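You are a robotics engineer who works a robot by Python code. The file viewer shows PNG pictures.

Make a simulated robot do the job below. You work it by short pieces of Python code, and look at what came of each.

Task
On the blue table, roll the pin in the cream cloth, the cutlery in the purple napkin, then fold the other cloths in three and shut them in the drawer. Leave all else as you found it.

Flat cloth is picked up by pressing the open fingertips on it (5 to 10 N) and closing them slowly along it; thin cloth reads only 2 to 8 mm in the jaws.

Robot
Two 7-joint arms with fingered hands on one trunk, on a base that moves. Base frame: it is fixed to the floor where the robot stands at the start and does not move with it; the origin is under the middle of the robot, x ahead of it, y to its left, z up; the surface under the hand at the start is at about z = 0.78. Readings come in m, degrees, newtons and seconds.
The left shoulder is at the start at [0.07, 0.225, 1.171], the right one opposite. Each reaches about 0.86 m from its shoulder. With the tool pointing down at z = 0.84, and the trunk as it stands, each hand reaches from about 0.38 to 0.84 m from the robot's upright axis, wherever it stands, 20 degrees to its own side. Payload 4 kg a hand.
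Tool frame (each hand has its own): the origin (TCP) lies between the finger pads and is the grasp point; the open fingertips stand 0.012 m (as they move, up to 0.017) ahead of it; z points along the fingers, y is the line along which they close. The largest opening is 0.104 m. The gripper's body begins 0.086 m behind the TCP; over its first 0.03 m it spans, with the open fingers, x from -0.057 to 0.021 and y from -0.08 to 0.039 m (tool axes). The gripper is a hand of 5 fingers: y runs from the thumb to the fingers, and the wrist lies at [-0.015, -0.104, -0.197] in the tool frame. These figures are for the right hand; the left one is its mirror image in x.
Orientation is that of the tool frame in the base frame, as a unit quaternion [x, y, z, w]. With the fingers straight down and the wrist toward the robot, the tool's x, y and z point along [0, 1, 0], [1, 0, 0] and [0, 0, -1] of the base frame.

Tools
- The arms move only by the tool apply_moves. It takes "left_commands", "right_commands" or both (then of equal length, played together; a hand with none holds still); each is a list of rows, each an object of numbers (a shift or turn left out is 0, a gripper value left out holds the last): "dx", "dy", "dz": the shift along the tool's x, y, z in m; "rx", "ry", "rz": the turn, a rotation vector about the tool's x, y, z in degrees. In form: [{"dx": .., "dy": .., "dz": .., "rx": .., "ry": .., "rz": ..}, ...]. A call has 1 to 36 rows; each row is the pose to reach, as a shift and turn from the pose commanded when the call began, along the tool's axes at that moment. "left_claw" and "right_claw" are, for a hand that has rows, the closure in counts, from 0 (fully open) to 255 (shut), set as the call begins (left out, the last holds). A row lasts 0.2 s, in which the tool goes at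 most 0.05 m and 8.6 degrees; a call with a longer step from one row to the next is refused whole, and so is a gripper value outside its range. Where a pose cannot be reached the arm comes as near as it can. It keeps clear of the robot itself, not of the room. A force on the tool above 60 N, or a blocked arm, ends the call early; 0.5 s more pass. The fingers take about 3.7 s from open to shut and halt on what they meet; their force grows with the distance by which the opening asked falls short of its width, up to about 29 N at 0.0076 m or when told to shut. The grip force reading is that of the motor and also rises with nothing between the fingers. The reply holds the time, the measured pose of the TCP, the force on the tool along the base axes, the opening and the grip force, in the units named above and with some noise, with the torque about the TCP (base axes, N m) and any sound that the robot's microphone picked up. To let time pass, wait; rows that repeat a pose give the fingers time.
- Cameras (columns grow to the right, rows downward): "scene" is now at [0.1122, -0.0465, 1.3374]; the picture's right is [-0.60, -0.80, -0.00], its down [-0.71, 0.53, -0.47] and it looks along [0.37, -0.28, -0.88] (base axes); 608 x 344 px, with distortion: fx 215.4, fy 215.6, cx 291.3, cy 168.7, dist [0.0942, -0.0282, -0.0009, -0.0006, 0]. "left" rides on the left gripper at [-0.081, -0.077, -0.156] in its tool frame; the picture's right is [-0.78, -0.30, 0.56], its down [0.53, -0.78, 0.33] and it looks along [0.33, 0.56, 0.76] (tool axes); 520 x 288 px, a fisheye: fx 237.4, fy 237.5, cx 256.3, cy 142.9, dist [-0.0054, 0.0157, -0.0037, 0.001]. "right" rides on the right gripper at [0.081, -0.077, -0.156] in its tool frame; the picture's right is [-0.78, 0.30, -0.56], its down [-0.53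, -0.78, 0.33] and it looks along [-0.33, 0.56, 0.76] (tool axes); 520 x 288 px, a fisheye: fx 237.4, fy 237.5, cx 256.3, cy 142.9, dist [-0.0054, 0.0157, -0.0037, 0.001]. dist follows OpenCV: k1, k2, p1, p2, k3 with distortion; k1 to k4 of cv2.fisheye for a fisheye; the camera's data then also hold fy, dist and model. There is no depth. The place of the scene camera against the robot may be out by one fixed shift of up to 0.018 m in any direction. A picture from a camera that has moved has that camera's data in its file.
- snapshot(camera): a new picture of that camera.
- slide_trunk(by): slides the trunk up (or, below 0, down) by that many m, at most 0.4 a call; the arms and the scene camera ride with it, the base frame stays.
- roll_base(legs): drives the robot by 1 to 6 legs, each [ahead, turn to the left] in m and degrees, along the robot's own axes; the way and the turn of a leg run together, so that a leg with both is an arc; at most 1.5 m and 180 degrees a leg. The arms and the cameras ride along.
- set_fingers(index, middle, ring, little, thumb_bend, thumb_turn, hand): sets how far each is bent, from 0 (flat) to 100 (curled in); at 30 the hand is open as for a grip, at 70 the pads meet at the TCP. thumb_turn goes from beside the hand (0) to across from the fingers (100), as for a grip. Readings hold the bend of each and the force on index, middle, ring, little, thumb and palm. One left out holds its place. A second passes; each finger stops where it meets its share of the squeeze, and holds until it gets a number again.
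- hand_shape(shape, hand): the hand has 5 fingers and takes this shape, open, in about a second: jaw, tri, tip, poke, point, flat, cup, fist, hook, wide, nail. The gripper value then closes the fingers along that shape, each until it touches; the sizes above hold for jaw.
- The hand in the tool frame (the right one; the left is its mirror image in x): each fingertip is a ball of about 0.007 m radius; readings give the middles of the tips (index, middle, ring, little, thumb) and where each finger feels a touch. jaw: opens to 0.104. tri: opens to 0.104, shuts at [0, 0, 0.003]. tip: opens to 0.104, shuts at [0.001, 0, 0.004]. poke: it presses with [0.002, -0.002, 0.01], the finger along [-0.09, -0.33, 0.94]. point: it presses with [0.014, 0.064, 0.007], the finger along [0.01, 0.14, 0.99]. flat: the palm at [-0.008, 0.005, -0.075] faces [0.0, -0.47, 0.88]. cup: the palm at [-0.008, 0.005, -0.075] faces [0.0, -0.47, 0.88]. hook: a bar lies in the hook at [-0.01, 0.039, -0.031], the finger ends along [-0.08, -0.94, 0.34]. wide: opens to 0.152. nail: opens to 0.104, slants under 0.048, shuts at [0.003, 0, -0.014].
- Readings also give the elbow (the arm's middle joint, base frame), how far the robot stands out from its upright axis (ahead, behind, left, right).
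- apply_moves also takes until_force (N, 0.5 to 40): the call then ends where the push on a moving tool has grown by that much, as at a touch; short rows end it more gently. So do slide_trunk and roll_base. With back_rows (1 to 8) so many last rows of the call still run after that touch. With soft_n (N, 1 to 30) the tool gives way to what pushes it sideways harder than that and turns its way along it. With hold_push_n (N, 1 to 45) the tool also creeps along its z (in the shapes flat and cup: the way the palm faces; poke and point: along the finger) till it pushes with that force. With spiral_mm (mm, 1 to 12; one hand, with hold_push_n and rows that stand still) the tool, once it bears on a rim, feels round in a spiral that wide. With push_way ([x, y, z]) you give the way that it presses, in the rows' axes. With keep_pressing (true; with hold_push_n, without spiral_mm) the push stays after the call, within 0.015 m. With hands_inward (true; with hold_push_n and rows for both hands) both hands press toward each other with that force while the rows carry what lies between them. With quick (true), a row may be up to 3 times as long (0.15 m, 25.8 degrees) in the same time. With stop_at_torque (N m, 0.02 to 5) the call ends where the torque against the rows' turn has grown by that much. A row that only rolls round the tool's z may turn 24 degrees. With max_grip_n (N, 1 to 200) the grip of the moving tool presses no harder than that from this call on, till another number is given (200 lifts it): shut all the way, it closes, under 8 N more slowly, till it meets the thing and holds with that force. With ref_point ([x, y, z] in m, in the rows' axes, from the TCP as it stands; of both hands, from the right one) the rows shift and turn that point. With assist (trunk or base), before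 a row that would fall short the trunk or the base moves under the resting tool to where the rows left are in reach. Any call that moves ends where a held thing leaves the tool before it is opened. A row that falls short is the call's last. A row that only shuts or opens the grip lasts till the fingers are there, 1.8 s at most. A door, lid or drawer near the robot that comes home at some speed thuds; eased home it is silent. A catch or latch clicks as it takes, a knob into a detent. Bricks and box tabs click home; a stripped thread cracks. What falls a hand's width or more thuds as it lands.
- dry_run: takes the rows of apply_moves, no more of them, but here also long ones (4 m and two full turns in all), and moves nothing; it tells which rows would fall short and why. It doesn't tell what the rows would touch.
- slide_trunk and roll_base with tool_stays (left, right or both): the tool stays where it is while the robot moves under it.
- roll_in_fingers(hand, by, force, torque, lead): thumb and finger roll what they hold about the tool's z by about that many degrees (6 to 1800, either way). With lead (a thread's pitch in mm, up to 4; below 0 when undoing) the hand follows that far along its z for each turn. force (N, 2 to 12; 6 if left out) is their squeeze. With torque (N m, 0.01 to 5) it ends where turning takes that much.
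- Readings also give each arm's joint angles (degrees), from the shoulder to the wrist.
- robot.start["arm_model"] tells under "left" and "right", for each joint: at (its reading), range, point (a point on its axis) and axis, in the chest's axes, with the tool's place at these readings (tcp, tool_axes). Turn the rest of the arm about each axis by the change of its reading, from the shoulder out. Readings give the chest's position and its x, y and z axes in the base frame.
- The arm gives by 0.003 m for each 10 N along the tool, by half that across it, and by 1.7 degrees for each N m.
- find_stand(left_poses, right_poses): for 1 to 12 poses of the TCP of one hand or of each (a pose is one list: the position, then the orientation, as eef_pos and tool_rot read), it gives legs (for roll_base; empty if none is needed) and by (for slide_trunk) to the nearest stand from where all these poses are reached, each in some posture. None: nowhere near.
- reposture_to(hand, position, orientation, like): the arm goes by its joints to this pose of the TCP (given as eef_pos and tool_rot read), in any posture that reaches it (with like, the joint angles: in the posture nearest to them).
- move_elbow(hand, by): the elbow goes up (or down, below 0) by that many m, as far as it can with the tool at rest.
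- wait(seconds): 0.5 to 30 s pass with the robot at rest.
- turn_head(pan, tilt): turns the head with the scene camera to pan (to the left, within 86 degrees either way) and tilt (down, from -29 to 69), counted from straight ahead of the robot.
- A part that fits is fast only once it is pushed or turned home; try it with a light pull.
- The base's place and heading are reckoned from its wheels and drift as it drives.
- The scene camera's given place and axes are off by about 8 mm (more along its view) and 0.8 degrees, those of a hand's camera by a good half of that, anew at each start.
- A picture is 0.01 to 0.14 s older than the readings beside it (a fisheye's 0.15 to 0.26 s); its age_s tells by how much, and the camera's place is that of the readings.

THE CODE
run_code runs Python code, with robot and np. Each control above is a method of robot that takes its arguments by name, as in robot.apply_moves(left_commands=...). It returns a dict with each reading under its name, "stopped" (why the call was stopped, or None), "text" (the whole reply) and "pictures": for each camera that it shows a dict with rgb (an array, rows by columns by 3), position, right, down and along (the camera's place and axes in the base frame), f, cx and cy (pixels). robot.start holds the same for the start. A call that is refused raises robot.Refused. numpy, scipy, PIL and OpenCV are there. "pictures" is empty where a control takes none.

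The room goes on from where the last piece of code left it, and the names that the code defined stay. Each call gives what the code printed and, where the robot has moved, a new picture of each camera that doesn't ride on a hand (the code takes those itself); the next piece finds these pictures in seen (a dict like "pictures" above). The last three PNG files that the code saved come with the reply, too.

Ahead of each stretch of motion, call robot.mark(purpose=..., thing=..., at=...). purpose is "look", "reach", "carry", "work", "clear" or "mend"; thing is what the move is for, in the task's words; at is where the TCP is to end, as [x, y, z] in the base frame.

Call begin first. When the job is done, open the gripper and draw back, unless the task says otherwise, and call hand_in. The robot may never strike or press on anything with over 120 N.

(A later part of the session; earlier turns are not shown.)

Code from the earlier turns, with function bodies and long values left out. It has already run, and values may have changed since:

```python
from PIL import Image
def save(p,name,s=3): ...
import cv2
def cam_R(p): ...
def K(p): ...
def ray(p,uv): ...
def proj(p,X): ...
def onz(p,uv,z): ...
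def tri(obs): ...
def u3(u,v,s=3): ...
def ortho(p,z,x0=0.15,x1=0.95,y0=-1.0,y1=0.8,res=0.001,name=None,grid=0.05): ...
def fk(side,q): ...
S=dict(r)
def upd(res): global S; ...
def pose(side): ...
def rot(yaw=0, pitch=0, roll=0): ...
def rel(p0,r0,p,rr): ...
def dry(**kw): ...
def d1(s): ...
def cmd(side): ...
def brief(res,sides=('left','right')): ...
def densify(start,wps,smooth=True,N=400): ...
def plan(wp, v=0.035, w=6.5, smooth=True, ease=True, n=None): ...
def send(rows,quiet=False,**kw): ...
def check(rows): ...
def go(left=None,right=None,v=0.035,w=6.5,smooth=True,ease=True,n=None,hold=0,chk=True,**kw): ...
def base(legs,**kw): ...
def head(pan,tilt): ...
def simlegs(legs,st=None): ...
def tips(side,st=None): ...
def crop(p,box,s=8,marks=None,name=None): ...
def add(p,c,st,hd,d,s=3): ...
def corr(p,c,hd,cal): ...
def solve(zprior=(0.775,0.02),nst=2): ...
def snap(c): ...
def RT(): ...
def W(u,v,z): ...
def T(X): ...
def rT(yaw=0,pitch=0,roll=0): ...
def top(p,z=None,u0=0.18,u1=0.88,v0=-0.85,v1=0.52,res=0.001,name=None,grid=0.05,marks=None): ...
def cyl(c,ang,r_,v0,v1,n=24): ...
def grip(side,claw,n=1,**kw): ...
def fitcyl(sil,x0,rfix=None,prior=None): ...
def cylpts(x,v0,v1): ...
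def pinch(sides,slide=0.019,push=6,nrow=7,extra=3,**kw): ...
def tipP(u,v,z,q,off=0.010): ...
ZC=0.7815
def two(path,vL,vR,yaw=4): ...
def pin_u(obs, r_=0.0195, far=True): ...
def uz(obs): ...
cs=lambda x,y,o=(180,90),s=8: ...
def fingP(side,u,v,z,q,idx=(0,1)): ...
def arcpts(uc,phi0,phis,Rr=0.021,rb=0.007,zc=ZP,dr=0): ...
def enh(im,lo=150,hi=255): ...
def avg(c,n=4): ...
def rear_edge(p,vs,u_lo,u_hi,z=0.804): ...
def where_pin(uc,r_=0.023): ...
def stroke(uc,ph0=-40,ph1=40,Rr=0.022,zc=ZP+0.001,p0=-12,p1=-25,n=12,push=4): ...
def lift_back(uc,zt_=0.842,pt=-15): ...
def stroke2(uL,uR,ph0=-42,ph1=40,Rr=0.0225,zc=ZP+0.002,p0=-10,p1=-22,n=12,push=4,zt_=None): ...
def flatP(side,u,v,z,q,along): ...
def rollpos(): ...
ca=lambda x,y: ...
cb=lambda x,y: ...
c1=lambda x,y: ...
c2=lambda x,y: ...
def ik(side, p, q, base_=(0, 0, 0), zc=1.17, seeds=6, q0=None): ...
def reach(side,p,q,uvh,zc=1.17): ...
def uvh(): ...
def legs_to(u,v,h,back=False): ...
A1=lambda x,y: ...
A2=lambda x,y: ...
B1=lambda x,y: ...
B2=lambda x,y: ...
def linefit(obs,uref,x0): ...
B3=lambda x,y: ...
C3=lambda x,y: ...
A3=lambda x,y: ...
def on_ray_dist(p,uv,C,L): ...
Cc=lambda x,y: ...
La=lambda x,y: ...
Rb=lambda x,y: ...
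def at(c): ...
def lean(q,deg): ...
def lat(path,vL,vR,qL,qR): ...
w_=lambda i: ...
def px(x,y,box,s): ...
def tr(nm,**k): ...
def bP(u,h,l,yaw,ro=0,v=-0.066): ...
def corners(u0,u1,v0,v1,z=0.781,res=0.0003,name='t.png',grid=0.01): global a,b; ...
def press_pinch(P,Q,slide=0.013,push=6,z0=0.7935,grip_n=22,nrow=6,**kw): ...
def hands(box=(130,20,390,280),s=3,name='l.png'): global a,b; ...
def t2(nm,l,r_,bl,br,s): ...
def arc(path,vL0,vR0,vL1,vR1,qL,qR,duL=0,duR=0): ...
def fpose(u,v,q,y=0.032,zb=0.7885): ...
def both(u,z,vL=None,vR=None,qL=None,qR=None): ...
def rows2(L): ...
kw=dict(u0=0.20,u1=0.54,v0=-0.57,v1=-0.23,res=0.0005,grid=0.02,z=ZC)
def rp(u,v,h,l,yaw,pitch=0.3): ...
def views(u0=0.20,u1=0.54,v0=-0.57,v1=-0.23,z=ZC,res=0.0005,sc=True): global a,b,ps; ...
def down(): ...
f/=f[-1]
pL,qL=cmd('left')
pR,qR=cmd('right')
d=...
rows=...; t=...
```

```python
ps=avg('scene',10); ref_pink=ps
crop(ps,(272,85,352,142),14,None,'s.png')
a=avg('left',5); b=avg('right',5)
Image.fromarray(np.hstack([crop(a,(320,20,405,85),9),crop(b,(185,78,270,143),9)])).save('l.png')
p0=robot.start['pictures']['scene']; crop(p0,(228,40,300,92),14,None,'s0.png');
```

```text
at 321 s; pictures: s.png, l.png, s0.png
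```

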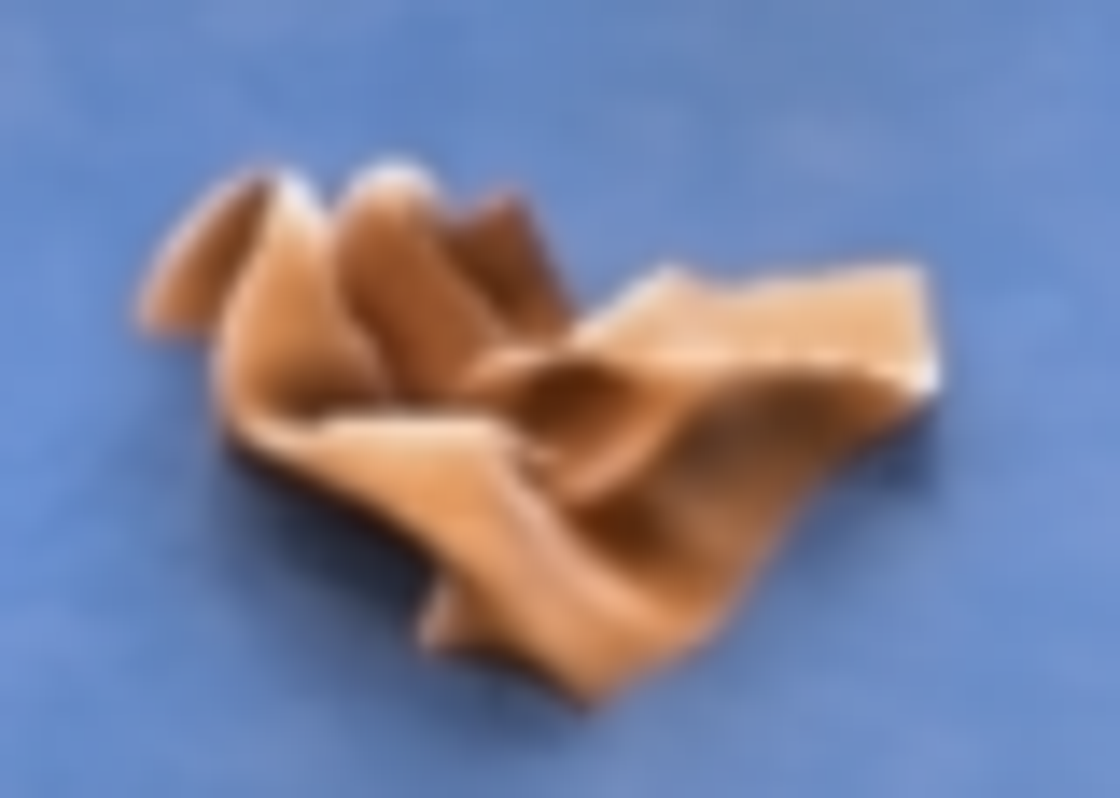

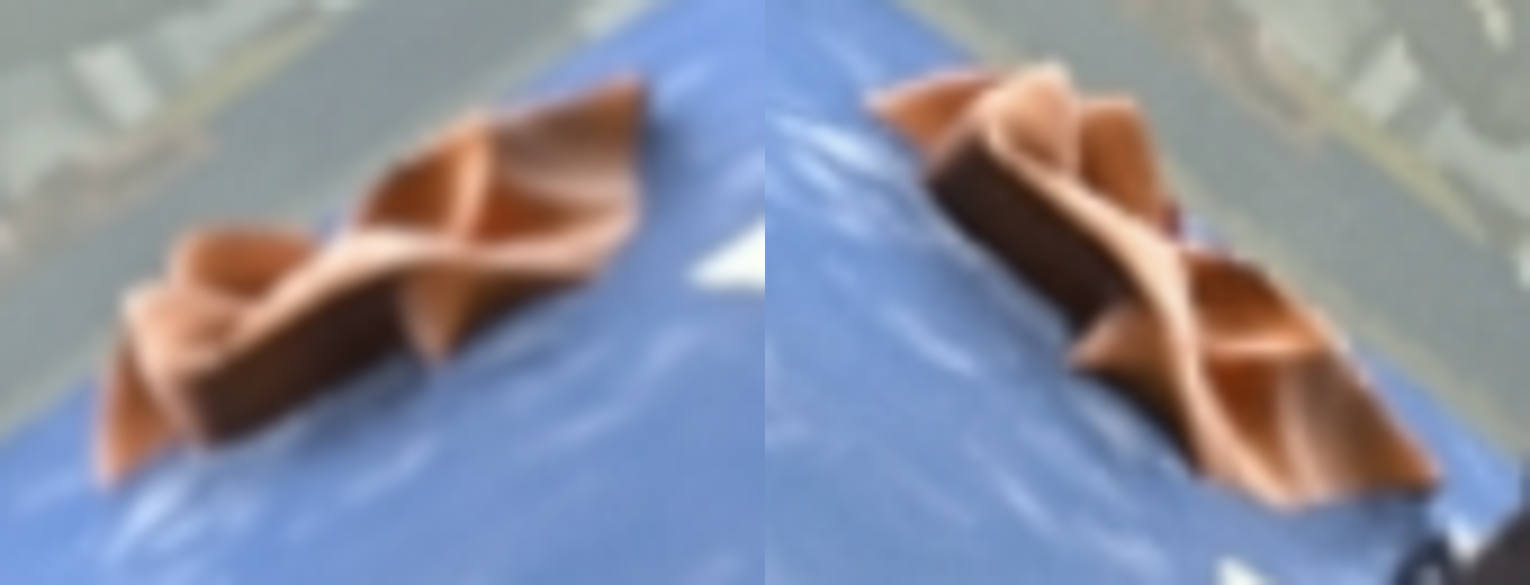

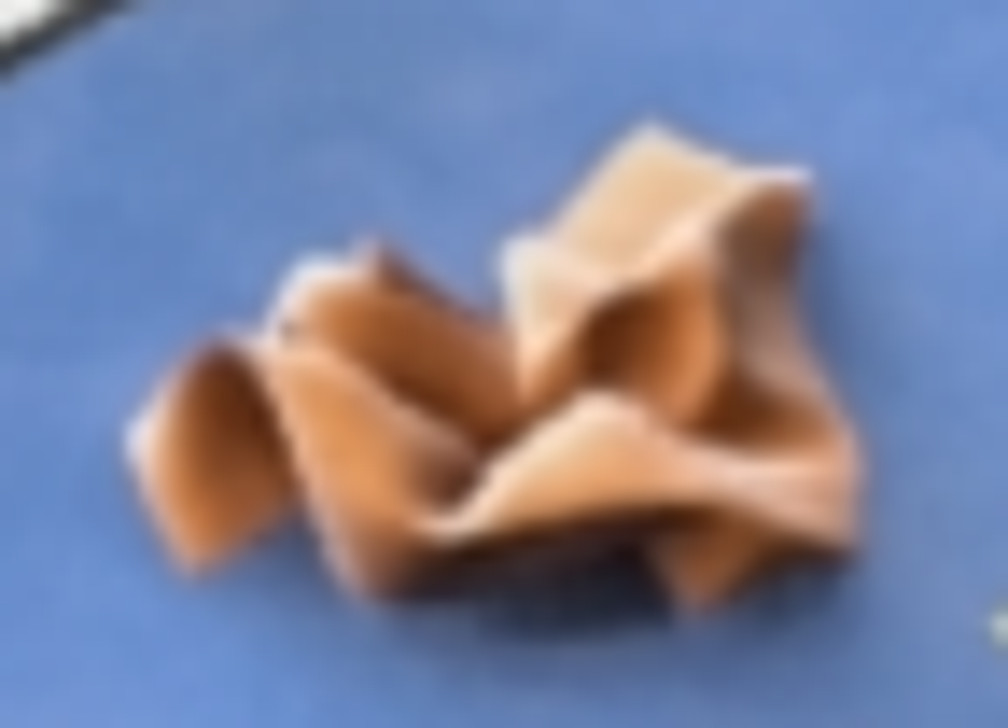

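```python
robot.mark(purpose='reach',thing='orange cloth',at=list(map(float,W(0.60,-0.66,0.90))))
go(left=[(W(0.27,-0.30,0.853),lean(rT(0),-42)),(W(0.40,-0.36,0.885),lean(rT(0),-25)),(W(0.50,-0.41,0.90),lean(rT(0),-5))],
   right=[(W(0.27,-0.54,0.86),lean(rT(0),-38)),(W(0.40,-0.61,0.885),lean(rT(0),-22)),(W(0.50,-0.66,0.90),lean(rT(0),-5))],v=0.04,w=6,left_claw=150,right_claw=150)
a1=avg('left',4); b1=avg('right',4); s1=avg('scene',4)
base([[0.075,0]]); print(uvh())
a=avg('left',6); b=avg('right',6); ps=avg('scene',6)
Image.fromarray(np.hstack([crop(a,(240,0,520,220),3),crop(b,(0,0,280,220),3)])).save('l.png')
kw=dict(u0=0.17,u1=0.33,v0=-0.57,v1=-0.25,res=0.0004,grid=0.02,z=ZC)
Image.fromarray(np.vstack([top(ref_pink,**kw),top(s1,**kw)])).save('t.png')
```

```text
Traceback (most recent call last):
  File "code123", line 2, in <module>
    go(left=[(W(0.27,-0.30,0.853),lean(rT(0),-42)),(W(0.40,-0.36,0.885),lean(rT(0),-25)),(W(0.50,-0.41,0.90),lean(rT(0),-5))],
    ~~^^^^^^^^^^^^^^^^^^^^^^^^^^^^^^^^^^^^^^^^^^^^^^^^^^^^^^^^^^^^^^^^^^^^^^^^^^^^^^^^^^^^^^^^^^^^^^^^^^^^^^^^^^^^^^^^^^^^^^^^
  File "code9", line 65, in go
    if 'fall short' in t: raise RuntimeError(t)
                          ^^^^^^^^^^^^^^^^^^^^^
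RuntimeError: left hand would fall short: row 4 (row 4: joint 4 at its end (1 is at the shoulder); short by 0.038 m and 5.0 degrees; another posture of the arm reaches the last pose; with assist the robot looks for a place from which the rows are in reach)
right hand would fall short: row 2, 3, 4, 5, 6, 7, 8, 9, 10 (row 2: the arm would meet the robot's body; short by 0.014 m and 1.0 degrees; another posture of the arm reaches the last pose; with assist the robot looks for a place from which the rows are in reach)
left fingertips at the last pose, as now bent (base frame): [[0.579, -0.335, 0.897], [0.576, -0.318, 0.897], [0.542, -0.307, 0.953], [0.537, -0.296, 0.96], [0.534, -0.333, 0.894]]
right fingertips at the last pose, as now bent (base frame): [[0.615, -0.564, 0.896], [0.617, -0.581, 0.896], [0.587, -0.602, 0.953], [0.587, -0.613, 0.96], [0.573, -0.58, 0.894]]
at 321 s; pictures: scene
```

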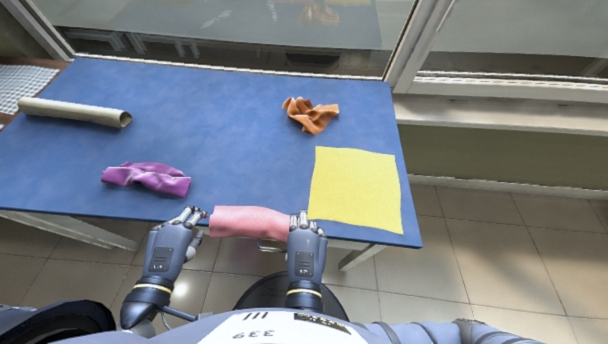

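```python
pL,qL=cmd('left'); pR,qR=cmd('right')
wp=dict(left=[(W(0.29,-0.30,0.845),qL),(W(0.37,-0.33,0.850),lean(rT(0),-36)),(W(0.45,-0.38,0.875),lean(rT(0),-20)),(W(0.50,-0.41,0.90),lean(rT(0),-5))],
   right=[(W(0.29,-0.525,0.844),qR),(W(0.37,-0.56,0.848),lean(rT(0),-36)),(W(0.45,-0.62,0.875),lean(rT(0),-20)),(W(0.50,-0.66,0.90),lean(rT(0),-5))])
go(**wp,v=0.04,w=6,left_claw=150,right_claw=150)
a1=avg('left',4); b1=avg('right',4); s1=avg('scene',4)
base([[0.075,0]]); print(uvh(),S['left_elbow'],S['right_elbow'])
a=avg('left',6); b=avg('right',6); ps=avg('scene',6)
Image.fromarray(np.hstack([crop(a,(240,0,520,220),3),crop(b,(0,0,280,220),3)])).save('l.png')
kw=dict(u0=0.17,u1=0.33,v0=-0.57,v1=-0.25,res=0.0004,grid=0.02,z=ZC)
Image.fromarray(np.vstack([top(ref_pink,**kw),top(s1,**kw)])).save('t.png')
```

```text
t=324.2 stopped=None
 left pos=[0.5564, -0.3294, 0.8993] F=[-0.4, 0.5, 0.6] open=0.0405 grip=0.1 ff=[0.0, 0.0, 0.1, 0.0, 0.0, 0.1]
 right pos=[0.5948, -0.5771, 0.8986] F=[-0.3, -0.4, -0.2] open=0.0412 grip=0.1 ff=[0.0, 0.0, 0.0, 0.0, 0.0, 0.0]
 NOTE: left joints allow a turn about the tool's z of: [220.0, -110.0] | right joints allow a turn about the tool's z of: [40.0, -220.0]
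t=325.8 stopped=None
 left pos=[0.6294, -0.3188, 0.8999] F=[0.0, 0.0, -0.2] open=0.0405 grip=0.1 ff=[0.0, 0.0, 0.1, 0.0, 0.0, 0.0]
 right pos=[0.6678, -0.5657, 0.8998] F=[0.7, -0.4, -0.3] open=0.0412 grip=0.1 ff=[0.1, 0.1, 0.0, 0.0, 0.0, 0.1]
[0.092, -0.5094, 8.7]
[ 0.0139 -0.5175  0.    ] [0.339, -0.069, 1.025] [0.4229, -0.856, 0.973]
at 326 s; pictures: scene, l.png, t.png
```

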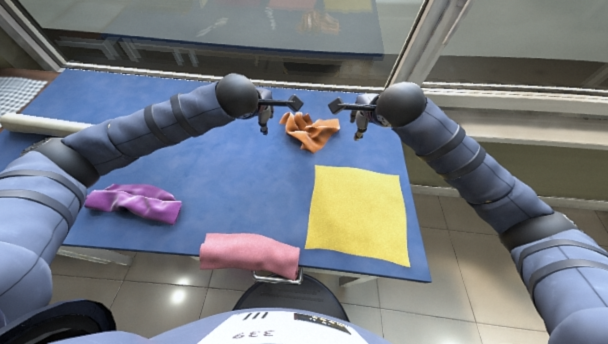

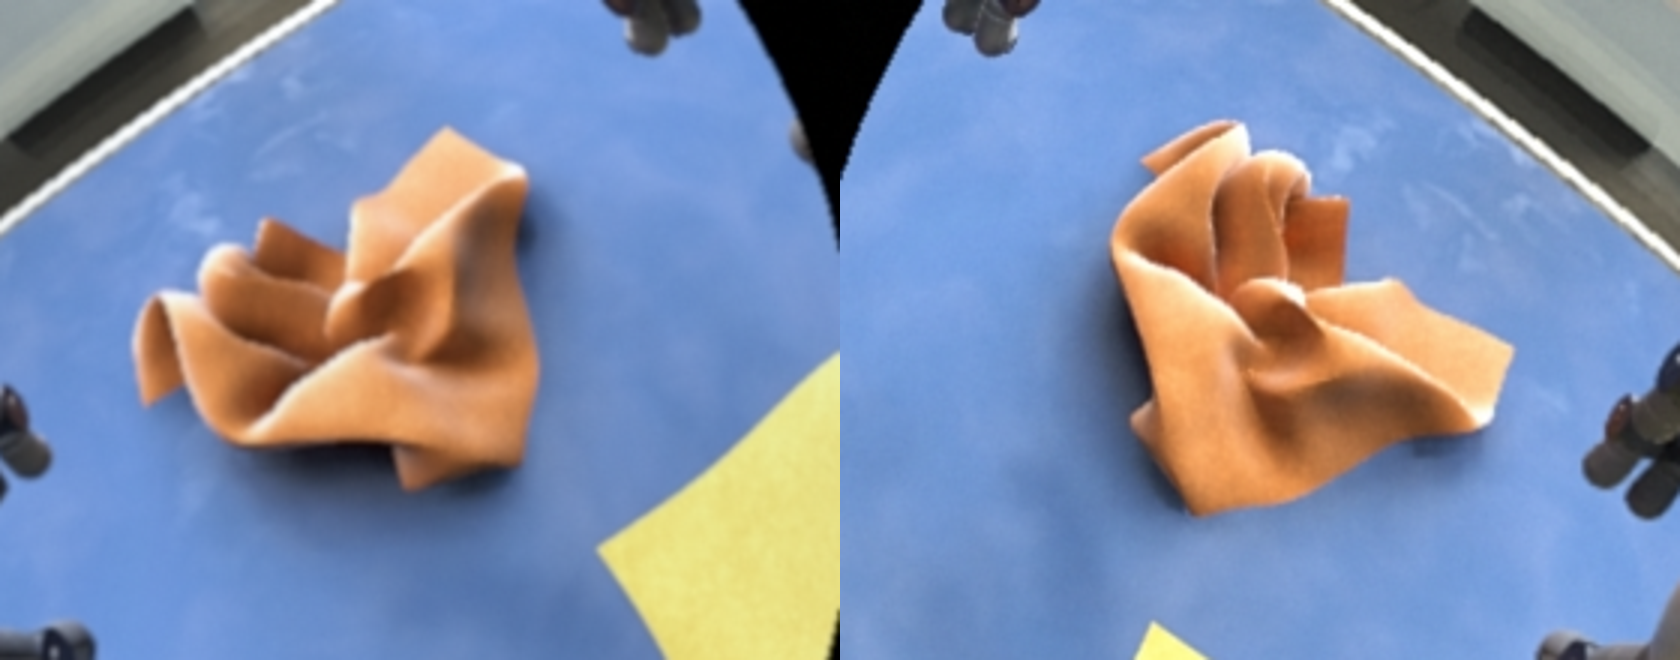

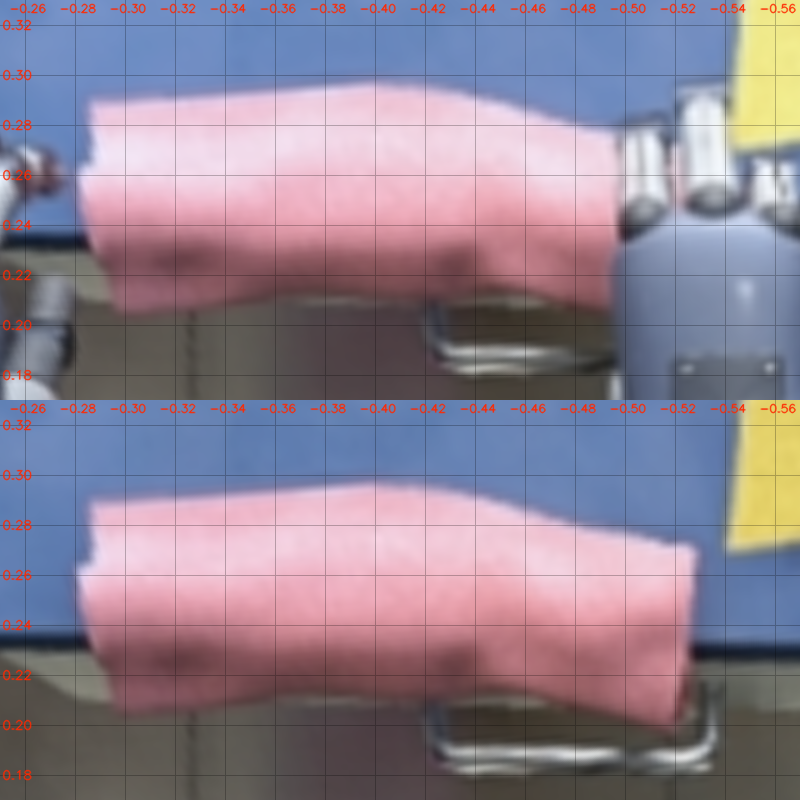

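```python
BL=(275,30); BR=(80,30)
crop(a,(275,30,425,175),8,None,'l.png'); crop(b,(80,30,235,180),8,None,'r.png'); crop(ps,(270,102,350,160),14,None,'s.png');
```

```text
at 326 s; pictures: l.png, r.png, s.png
```

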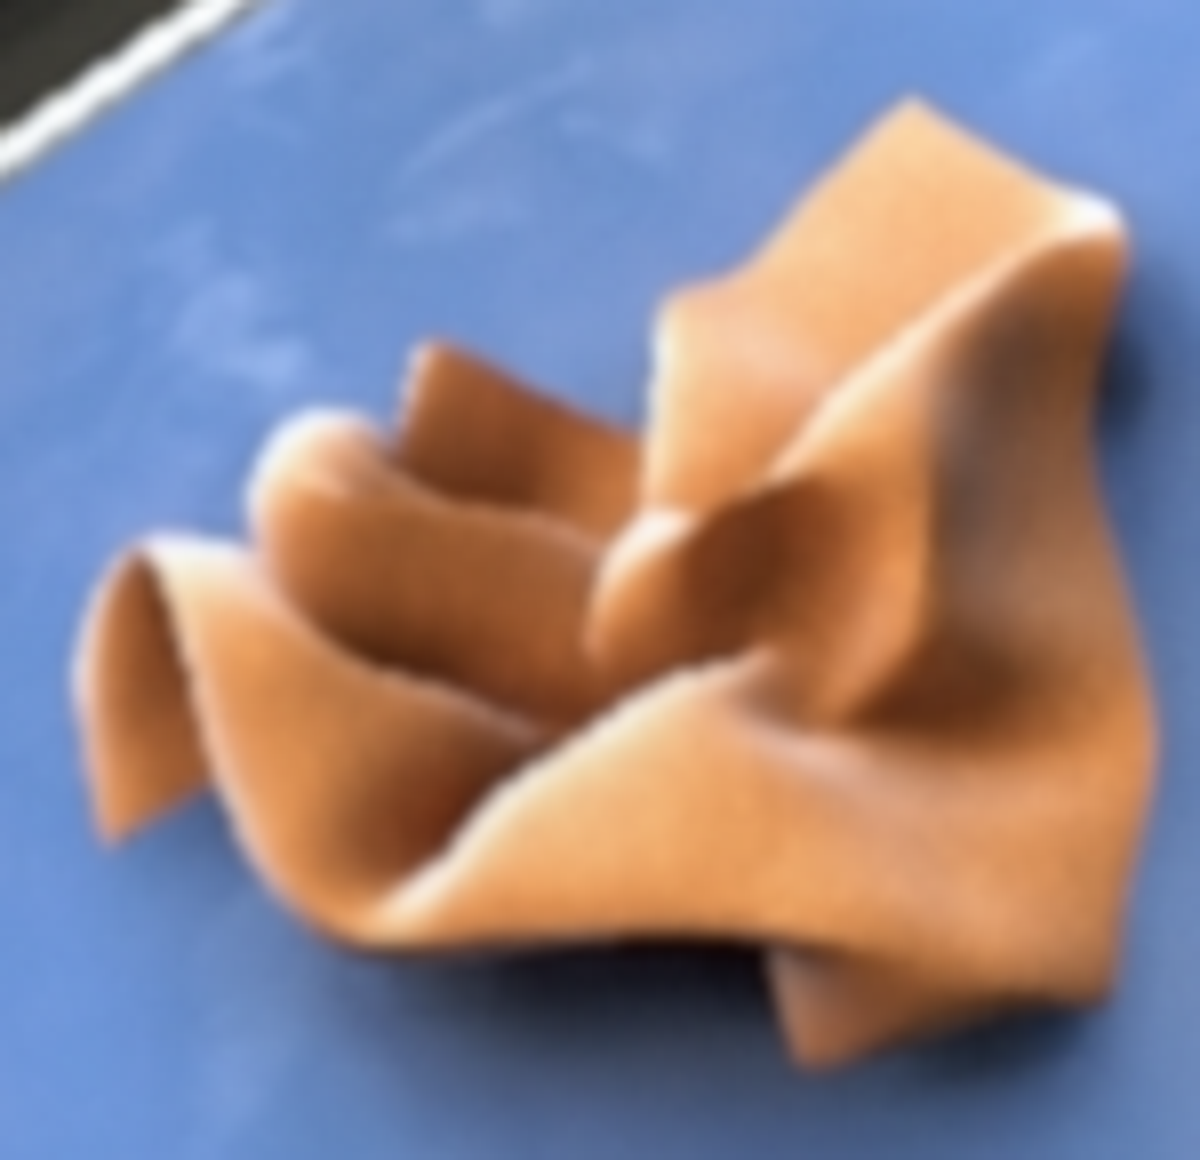

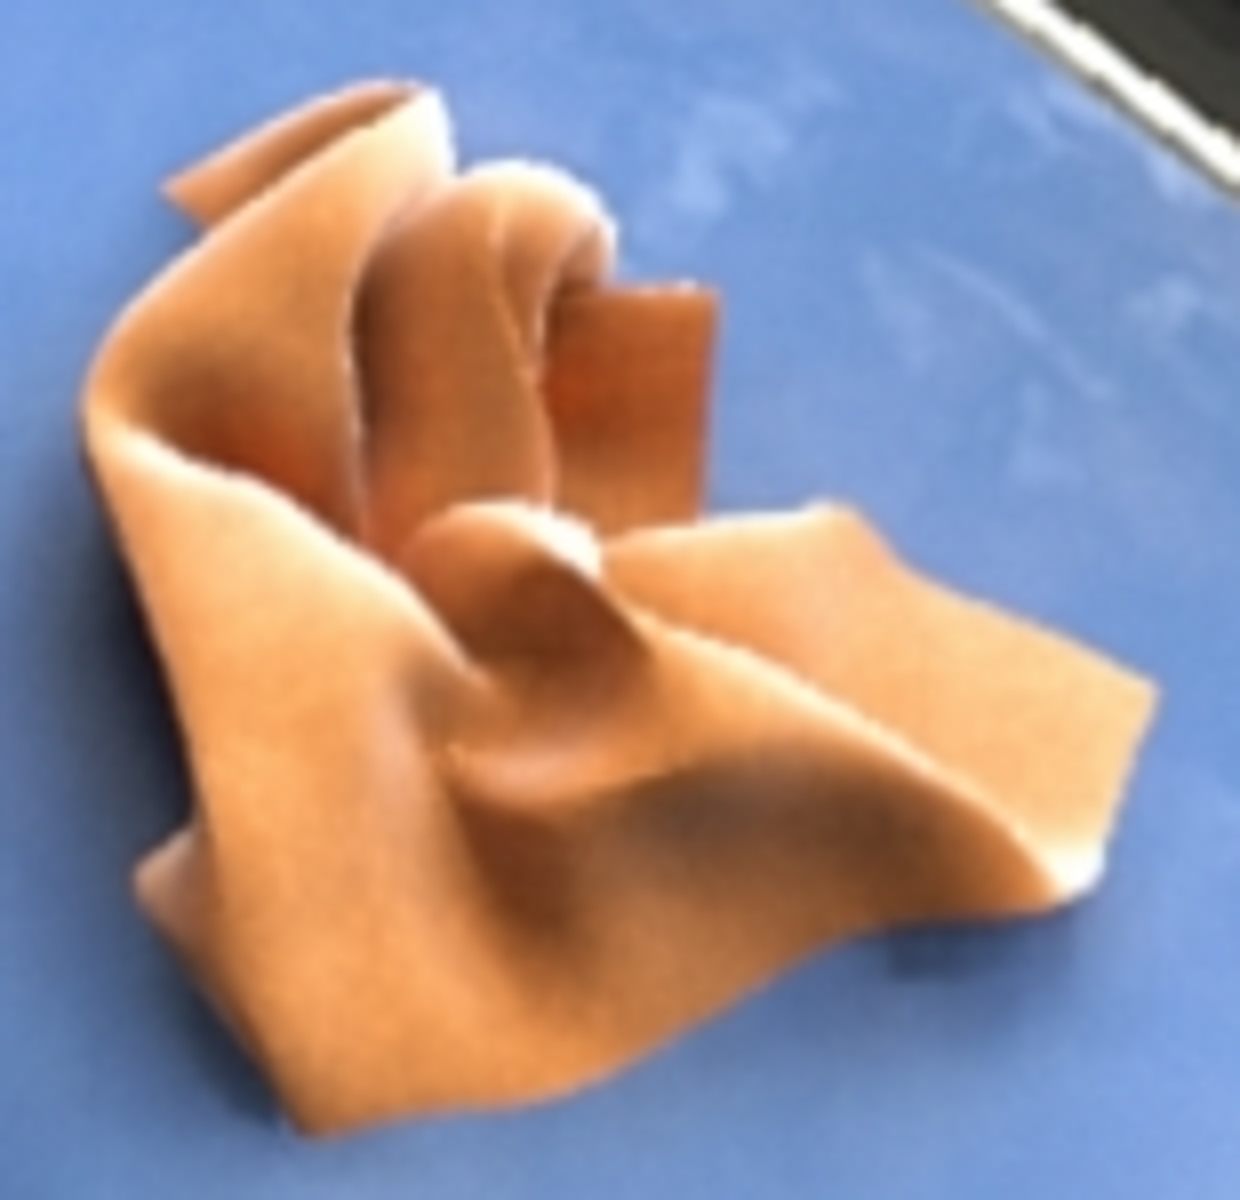

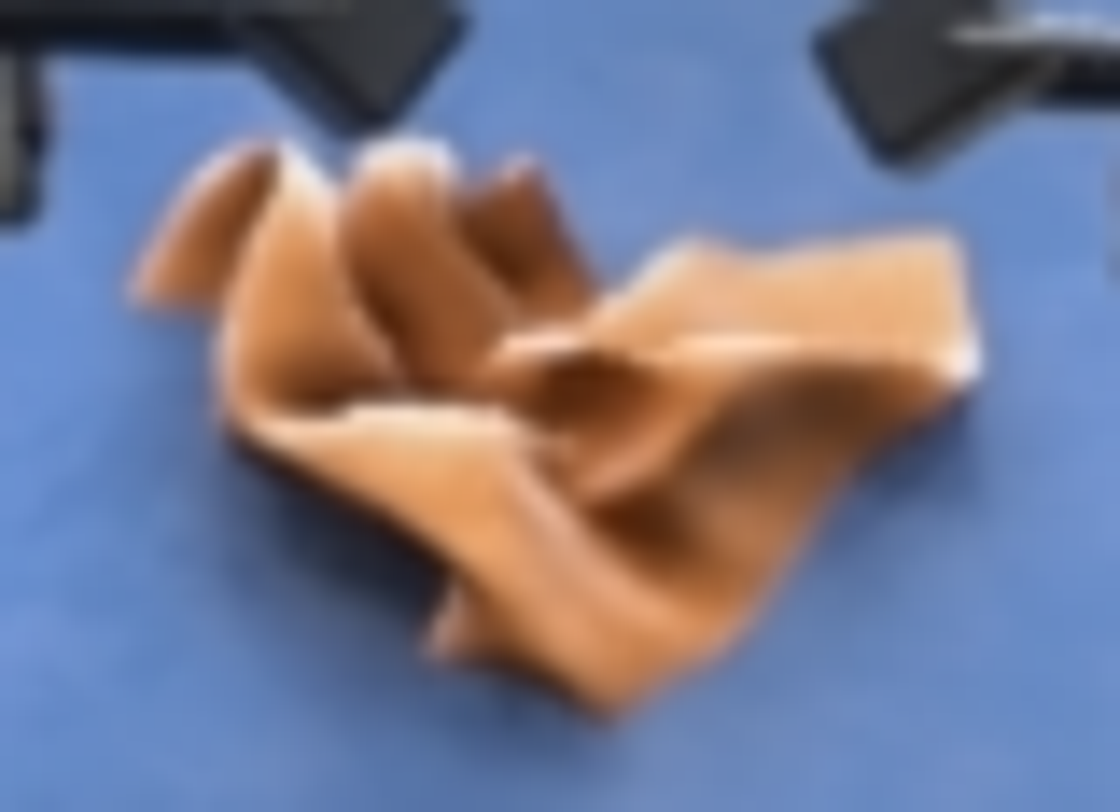

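```python
BS=(270,102)
pts=dict(A=((112,843),(163,190),(135,297)),At=((140,548),(410,88),(278,148)),N=((1105,1000),(305,1133),(612,718)),D=((812,1070),(135,880),(432,655)),
 E=((1120,215),(1090,885),(972,365)),C=((912,97),(1160,688),(948,235)),F=((675,293),(835,505),(695,240)),B=((432,340),(718,290),(528,160)),G=((310,420),(540,170),(405,148)),
 Lt=((350,940),(95,430),(240,420)),M=((1157,730),(590,1085),(735,650)),K=((755,262),(905,565),(765,256)),H=((660,515),(500,505),(540,340)),P=((770,652),(480,685),(560,445)))
O={}
for k,(l,r_,s_) in pts.items():
    X,e=tri([(a,px(*l,BL,8)),(b,px(*r_,BR,8)),(ps,px(*s_,BS,14))]); O[k]=T(X)
    X2,e2=tri([(a,px(*l,BL,8)),(b,px(*r_,BR,8))])
    print(k,np.round(O[k],4),np.round(e,4),np.round(T(X2),4),np.round(e2[0],4))
def plen(ks): return np.round([np.linalg.norm(O[x]-O[y]) for x,y in zip(ks[:-1],ks[1:])],3)
print(plen(['A','At','Lt','N','M','E','C','K','F']))
```

```text
A [ 0.6848 -0.4293  0.7824] [0.0009 0.0005 0.001 ] [ 0.6866 -0.4282  0.7793] 0.0003
At [ 0.7039 -0.4642  0.819 ] [0.0003 0.0001 0.0003] [ 0.7037 -0.4643  0.8195] 0.0001
N [ 0.5635 -0.5531  0.7845] [0.0013 0.0004 0.0012] [ 0.5647 -0.5529  0.7794] 0.0001
D [ 0.5801 -0.5111  0.7823] [0.0009 0.0005 0.0004] [ 0.5808 -0.5107  0.7803] 0.0006
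E [ 0.6635 -0.6364  0.8001] [0.0015 0.0015 0.0013] [ 0.6678 -0.6394  0.7934] 0.0009
C [ 0.7228 -0.6354  0.7847] [0.0002 0.0015 0.0014] [ 0.7277 -0.6381  0.7794] 0.0001
F [ 0.7024 -0.5676  0.7981] [0.0008 0.0009 0.001 ] [ 0.7018 -0.567   0.7986] 0.0006
B [ 0.7209 -0.5265  0.8039] [0.0006 0.0005 0.0008] [ 0.7201 -0.5269  0.805 ] 0.0002
G [ 0.6891 -0.4979  0.836 ] [0.0018 0.0004 0.0021] [ 0.6857 -0.4996  0.8398] 0.0
Lt [ 0.63   -0.462   0.7997] [0.001  0.0026 0.0024] [ 0.6337 -0.46    0.7912] 0.001
M [ 0.5976 -0.5854  0.7721] [0.0017 0.0011 0.0023] [ 0.5962 -0.5856  0.777 ] 0.0005
K [ 0.7043 -0.5848  0.7922] [0.0006 0.0015 0.002 ] [ 0.7021 -0.5833  0.7947] 0.0002
H [ 0.6349 -0.5311  0.835 ] [0.0025 0.0006 0.0023] [ 0.6325 -0.5313  0.8403] 0.0011
P [ 0.6308 -0.5384  0.8008] [0.0003 0.0006 0.0006] [ 0.6309 -0.5387  0.8004] 0.0004
[0.054 0.076 0.114 0.049 0.088 0.061 0.054 0.018]
at 326 s; pictures: none, as the robot has not moved
```

```python
def edge_dir(l0,l1,r0,r1):
    nl=np.cross(ray(a,px(*l0,BL,8))[0],ray(a,px(*l1,BL,8))[0]); nr=np.cross(ray(b,px(*r0,BR,8))[0],ray(b,px(*r1,BR,8))[0])
    d=np.cross(nl,nr); ang=np.degrees(np.arcsin(np.linalg.norm(d)/np.linalg.norm(nl)/np.linalg.norm(nr))); d/=np.linalg.norm(d)
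    if d@(ray(a,px(*l1,BL,8))[0]-ray(a,px(*l0,BL,8))[0])<0: d=-d
    return RT().inv().apply(d),ang
e1,g1=edge_dir((432,340),(640,440),(718,290),(700,520)); e2,g2=edge_dir((432,340),(400,430),(718,290),(560,295))
print('B',e1,g1,e2,g2,np.degrees(np.arccos(e1@e2)),np.cross(e1,e2))
f1,g1=edge_dir((112,843),(80,680),(163,190),(330,95)); f2,g2=edge_dir((112,843),(210,785),(163,190),(205,228))
print('A',f1,g1,f2,g2,np.degrees(np.arccos(f1@f2)),np.cross(f1,f2))
c1,g1=edge_dir((912,97),(755,262),(1160,688),(905,565)); c2,g2=edge_dir((912,97),(1060,190),(1160,688),(1105,840))
print('C',c1,g1,c2,g2,np.degrees(np.arccos(c1@c2)),np.cross(c1,c2))
print(T(np.array(a['position'])),T(np.array(b['position'])))
# dense stereo by plane sweep for a height map
kw=dict(u0=0.54,u1=0.76,v0=-0.67,v1=-0.40,res=0.0005,grid=0)
zs=np.arange(0.778,0.85,0.002); cost=[]; ims=[]
def nrm(im): 
    g=cv2.GaussianBlur(im.astype(np.float32),(0,0),1.5); return g
for z in zs:
    A_=nrm(top(a,z=z,**kw)); B_=nrm(top(b,z=z,**kw)); C_=nrm(top(ps,z=z,**kw))
    def hp(x): return x-cv2.GaussianBlur(x,(0,0),14)
    c=np.abs(hp(A_)-hp(B_)).sum(2)+0.5*np.abs(hp(A_)-hp(C_)).sum(2)+0.5*np.abs(hp(B_)-hp(C_)).sum(2)
    cost.append(cv2.GaussianBlur(c,(0,0),7)); ims.append((A_+B_)/2)
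cost=np.array(cost); k=cost.argmin(0); ims=np.array(ims)
orth=np.take_along_axis(ims,k[None,...,None].repeat(3,-1),0)[0].astype(np.uint8)
hm=cv2.applyColorMap((k*255/len(zs)).astype(np.uint8),cv2.COLORMAP_TURBO)[...,::-1]
msk=(orth[...,0].astype(int)>orth[...,2]); hm=hm*msk[...,None]
g=top(ps,z=0.80,**dict(kw,grid=0.02))
Image.fromarray(np.hstack([orth,hm.astype(np.uint8),g])).save('t.png')
```

```text
B [-0.6008 -0.5225 -0.6049] 12.236231002938318 [-0.3968  0.8151 -0.4221] 7.459148573656389 86.1095957944503 [ 0.7137 -0.0136 -0.6971]
A [ 0.941  -0.2791  0.1913] 11.911684212652464 [-0.4594 -0.6967  0.5509] 3.5780798477244624 97.60969187791346 [-0.0204 -0.6063 -0.7839]
C [-0.5184  0.7479  0.4146] 2.704810441290291 [-0.9943 -0.0706  0.0796] 15.799025218354906 60.28457701946977 [ 0.0888 -0.371   0.7803]
[ 0.4792 -0.4937  1.0467] [ 0.4825 -0.5768  1.0505]
at 326 s; pictures: t.png
```

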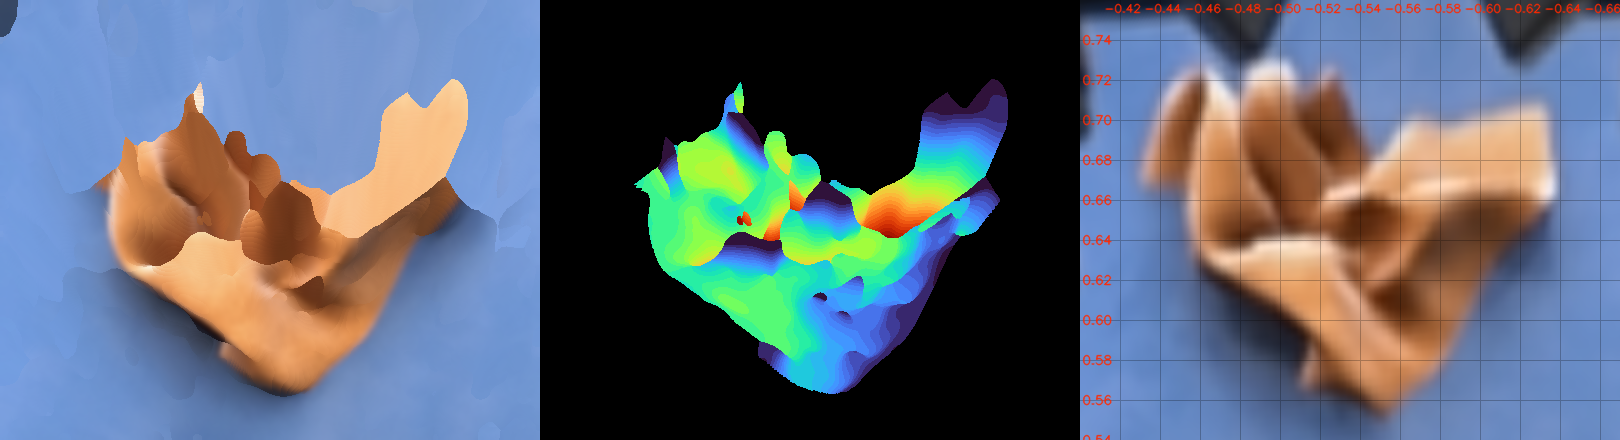

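```python
QL0=rT(0,0.5)
robot.mark(purpose='reach',thing='orange cloth',at=list(map(float,W(0.713,-0.522,0.7945))))
go(left=[(W(0.68,-0.49,0.895),QL0),(W(0.714,-0.522,0.865),QL0),(W(0.714,-0.522,0.822),QL0)],
   right=[(W(0.61,-0.735,0.895),rT(0,3)),(W(0.635,-0.755,0.88),rT(0,0)),(W(0.65,-0.76,0.865),rT(0,0))],v=0.028,left_claw=178,right_claw=165)
print(np.round(T(tips('left'))[[0,1,4]],4))
a=avg('left',4); b=avg('right',4)
Image.fromarray(np.hstack([crop(a,(170,80,350,260),5,proj(a,tips('left')[[0,1,4]])),crop(b,(60,20,240,200),5)])).save('l.png')
```

```text
t=328.3 stopped=None
 left pos=[0.7857, -0.4077, 0.821] F=[-0.5, 0.3, 1.0] open=0.0313 grip=0.0 ff=[0.0, 0.0, 0.0, 0.0, 0.0, 0.0]
 right pos=[0.7583, -0.6525, 0.8636] F=[-0.8, -1.0, 0.9] open=0.0358 grip=0.0 ff=[0.1, 0.0, 0.0, 0.1, 0.1, 0.0]
 NOTE: left joints allow a turn about the tool's z of: [70.0, -40.0] | right joints allow a turn about the tool's z of: [80.0, -110.0]
[[ 0.7382 -0.5307  0.8174]
 [ 0.7381 -0.5127  0.8174]
 [ 0.6905 -0.5218  0.8176]]
at 328 s; pictures: scene, l.png
```

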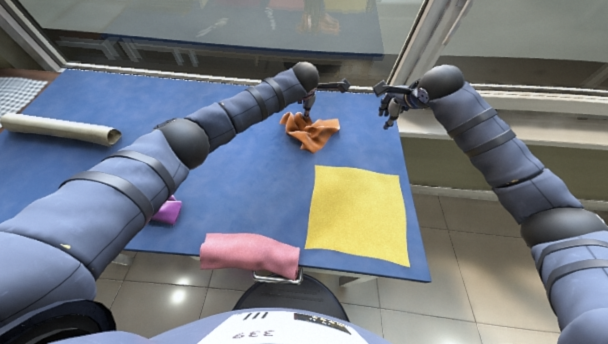

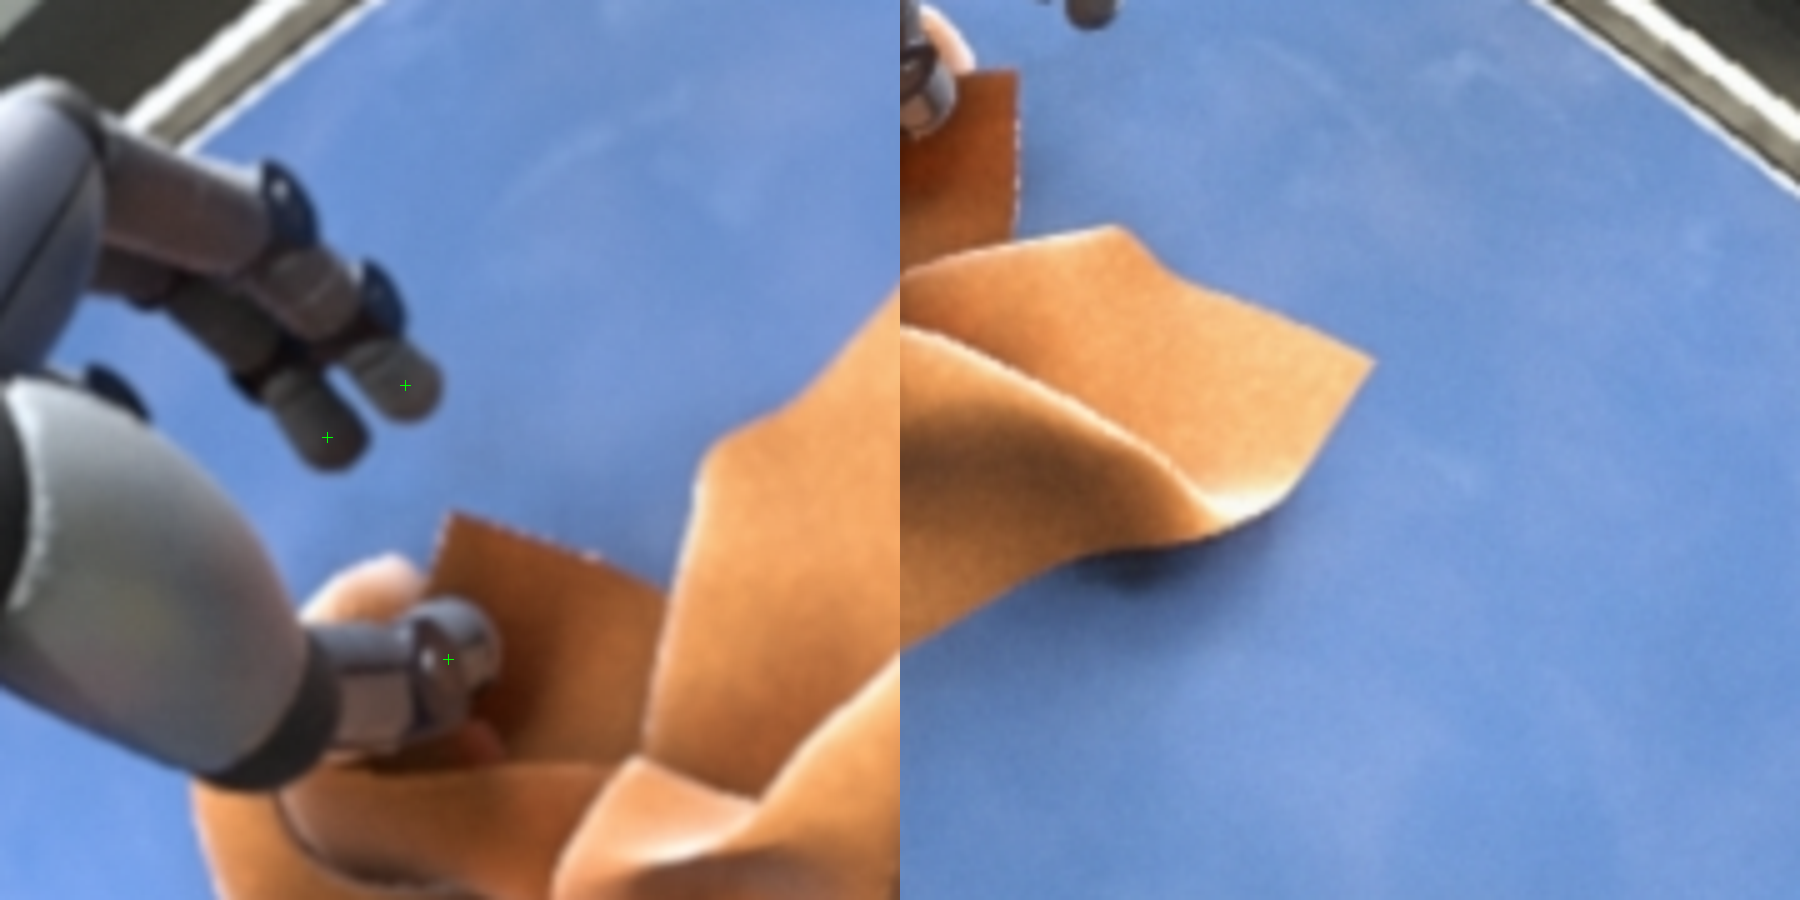

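```python
t2('B',(455,513),(118,70),(170,80),(60,20),5)
print('C',T(onz(b,px(476,361,(60,20),5),0.7815)[0]))
r=send({'left':[(W(0.7125,-0.523,z),QL0) for z in (0.817,0.812,0.807,0.802,0.798,0.7945)]},until_force=6)
print(np.round(T(tips('left'))[[0,1,4]],4))
a=avg('left',3); b=avg('right',3)
Image.fromarray(np.hstack([crop(a,(170,80,350,260),5),crop(b,(0,0,180,180),5)])).save('l.png')
```

```text
B [ 0.7216 -0.5237  0.8002] [0.0008 0.0008]
C [ 0.7255 -0.6384  0.7815]
t=330.0 stopped=None
 left pos=[0.7845, -0.4092, 0.7933] F=[-0.6, -1.3, -0.7] open=0.0313 grip=0.1 ff=[0.0, 0.0, 0.0, 0.0, 0.0, 0.1]
 NOTE: left joints allow a turn about the tool's z of: [60.0, -40.0]
[[ 0.7368 -0.532   0.7897]
 [ 0.7367 -0.514   0.7897]
 [ 0.6891 -0.5231  0.7899]]
at 330 s; pictures: scene, l.png
```

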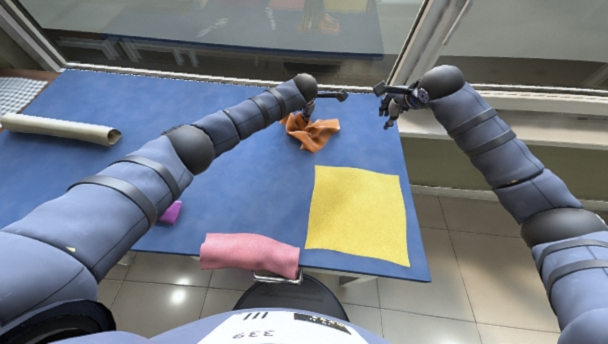

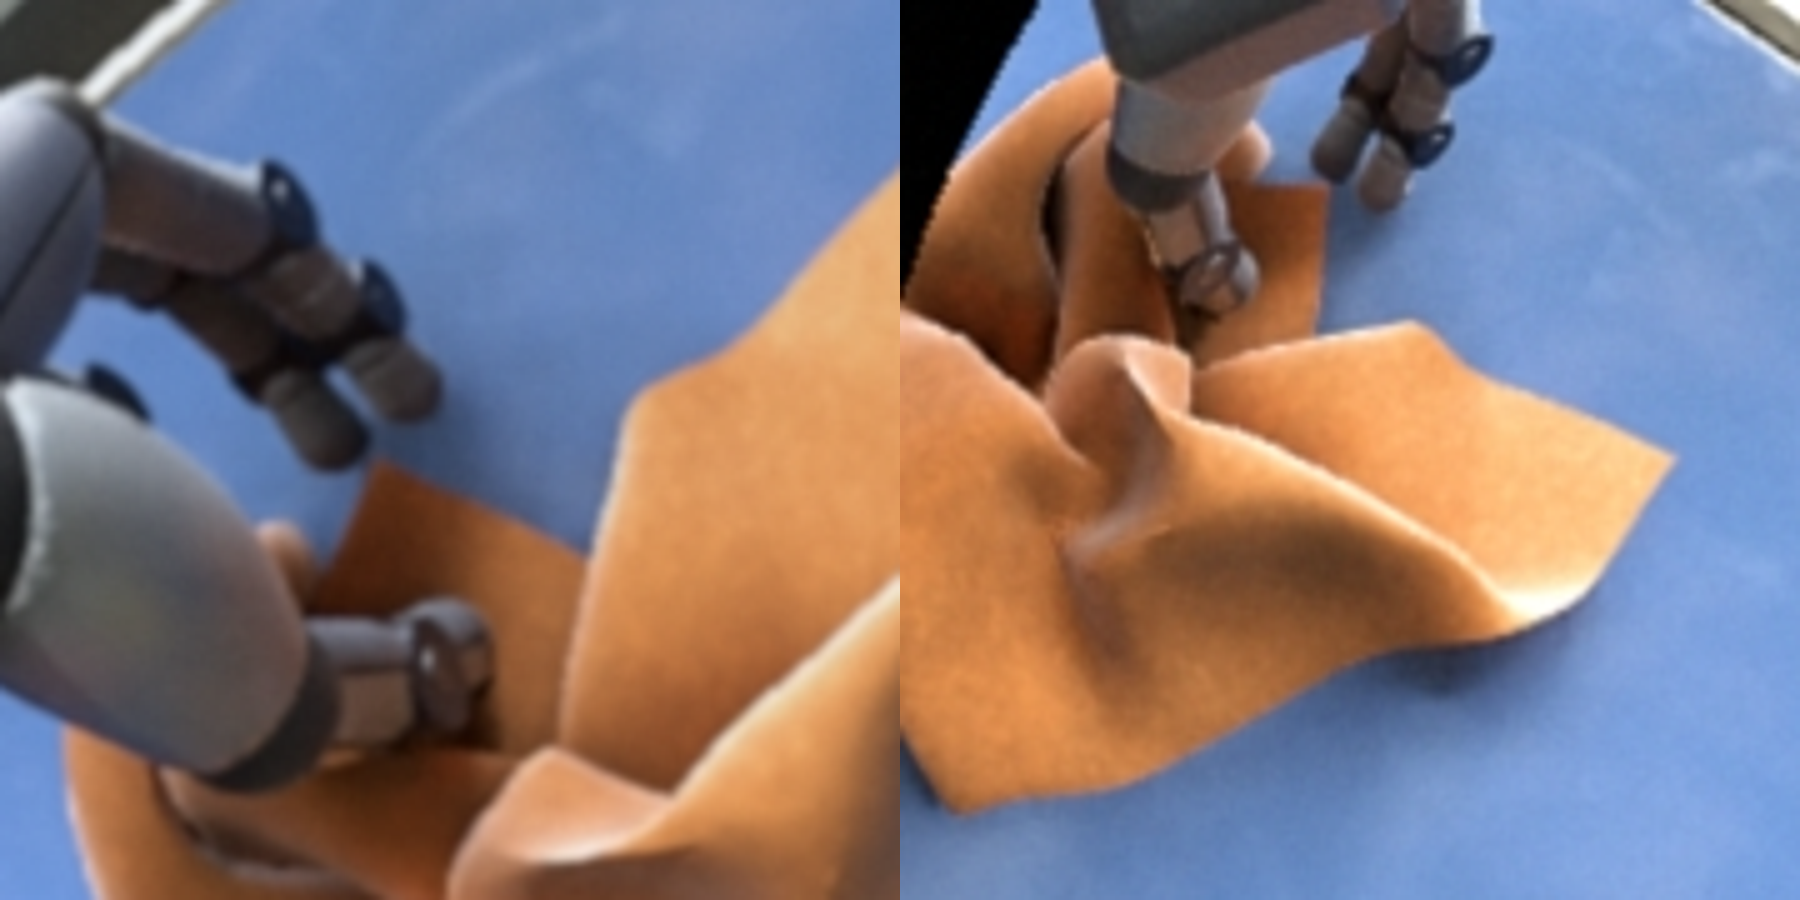

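```python
rows={'left':[(W(0.7125-0.009*min(1,(i+1)/5),-0.523+0.003*min(1,(i+1)/2),0.7935),QL0) for i in range(8)]}
send(rows,left_claw=255,max_grip_n=15)
a=avg('left',2); b=avg('right',2); A=np.hstack([crop(a,(170,110,350,230),4),crop(b,(0,0,180,120),4)])
robot.mark(purpose='work',thing='orange cloth',at=list(map(float,W(0.68,-0.45,0.88))))
go(left=[(W(0.706,-0.519,0.825),QL0)],v=0.012)
a=avg('left',2); b=avg('right',2); Image.fromarray(np.vstack([A,np.hstack([crop(a,(170,110,350,230),4),crop(b,(0,0,180,120),4)])])).save('l.png')
print(np.round(T(tips('left'))[[0,1,4]],4))
```

```text
t=332.0 stopped=None
 left pos=[0.7752, -0.4076, 0.7936] F=[-1.3, -0.7, 2.9] open=0.0000 grip=14.9 ff=[0.0, 0.2, 0.0, 0.0, 0.1, 0.0]
 NOTE: left joints allow a turn about the tool's z of: [70.0, -40.0]
t=333.5 stopped=None
 left pos=[0.7778, -0.4057, 0.8237] F=[-2.2, 0.3, -0.4] open=0.0000 grip=15.0 ff=[0.1, 0.1, 0.1, 0.1, 0.0, 0.1]
 NOTE: left joints allow a turn about the tool's z of: [70.0, -50.0]
[[ 0.7133 -0.5274  0.8188]
 [ 0.7117 -0.51    0.8182]
 [ 0.6999 -0.519   0.8201]]
at 334 s; pictures: scene, l.png
```

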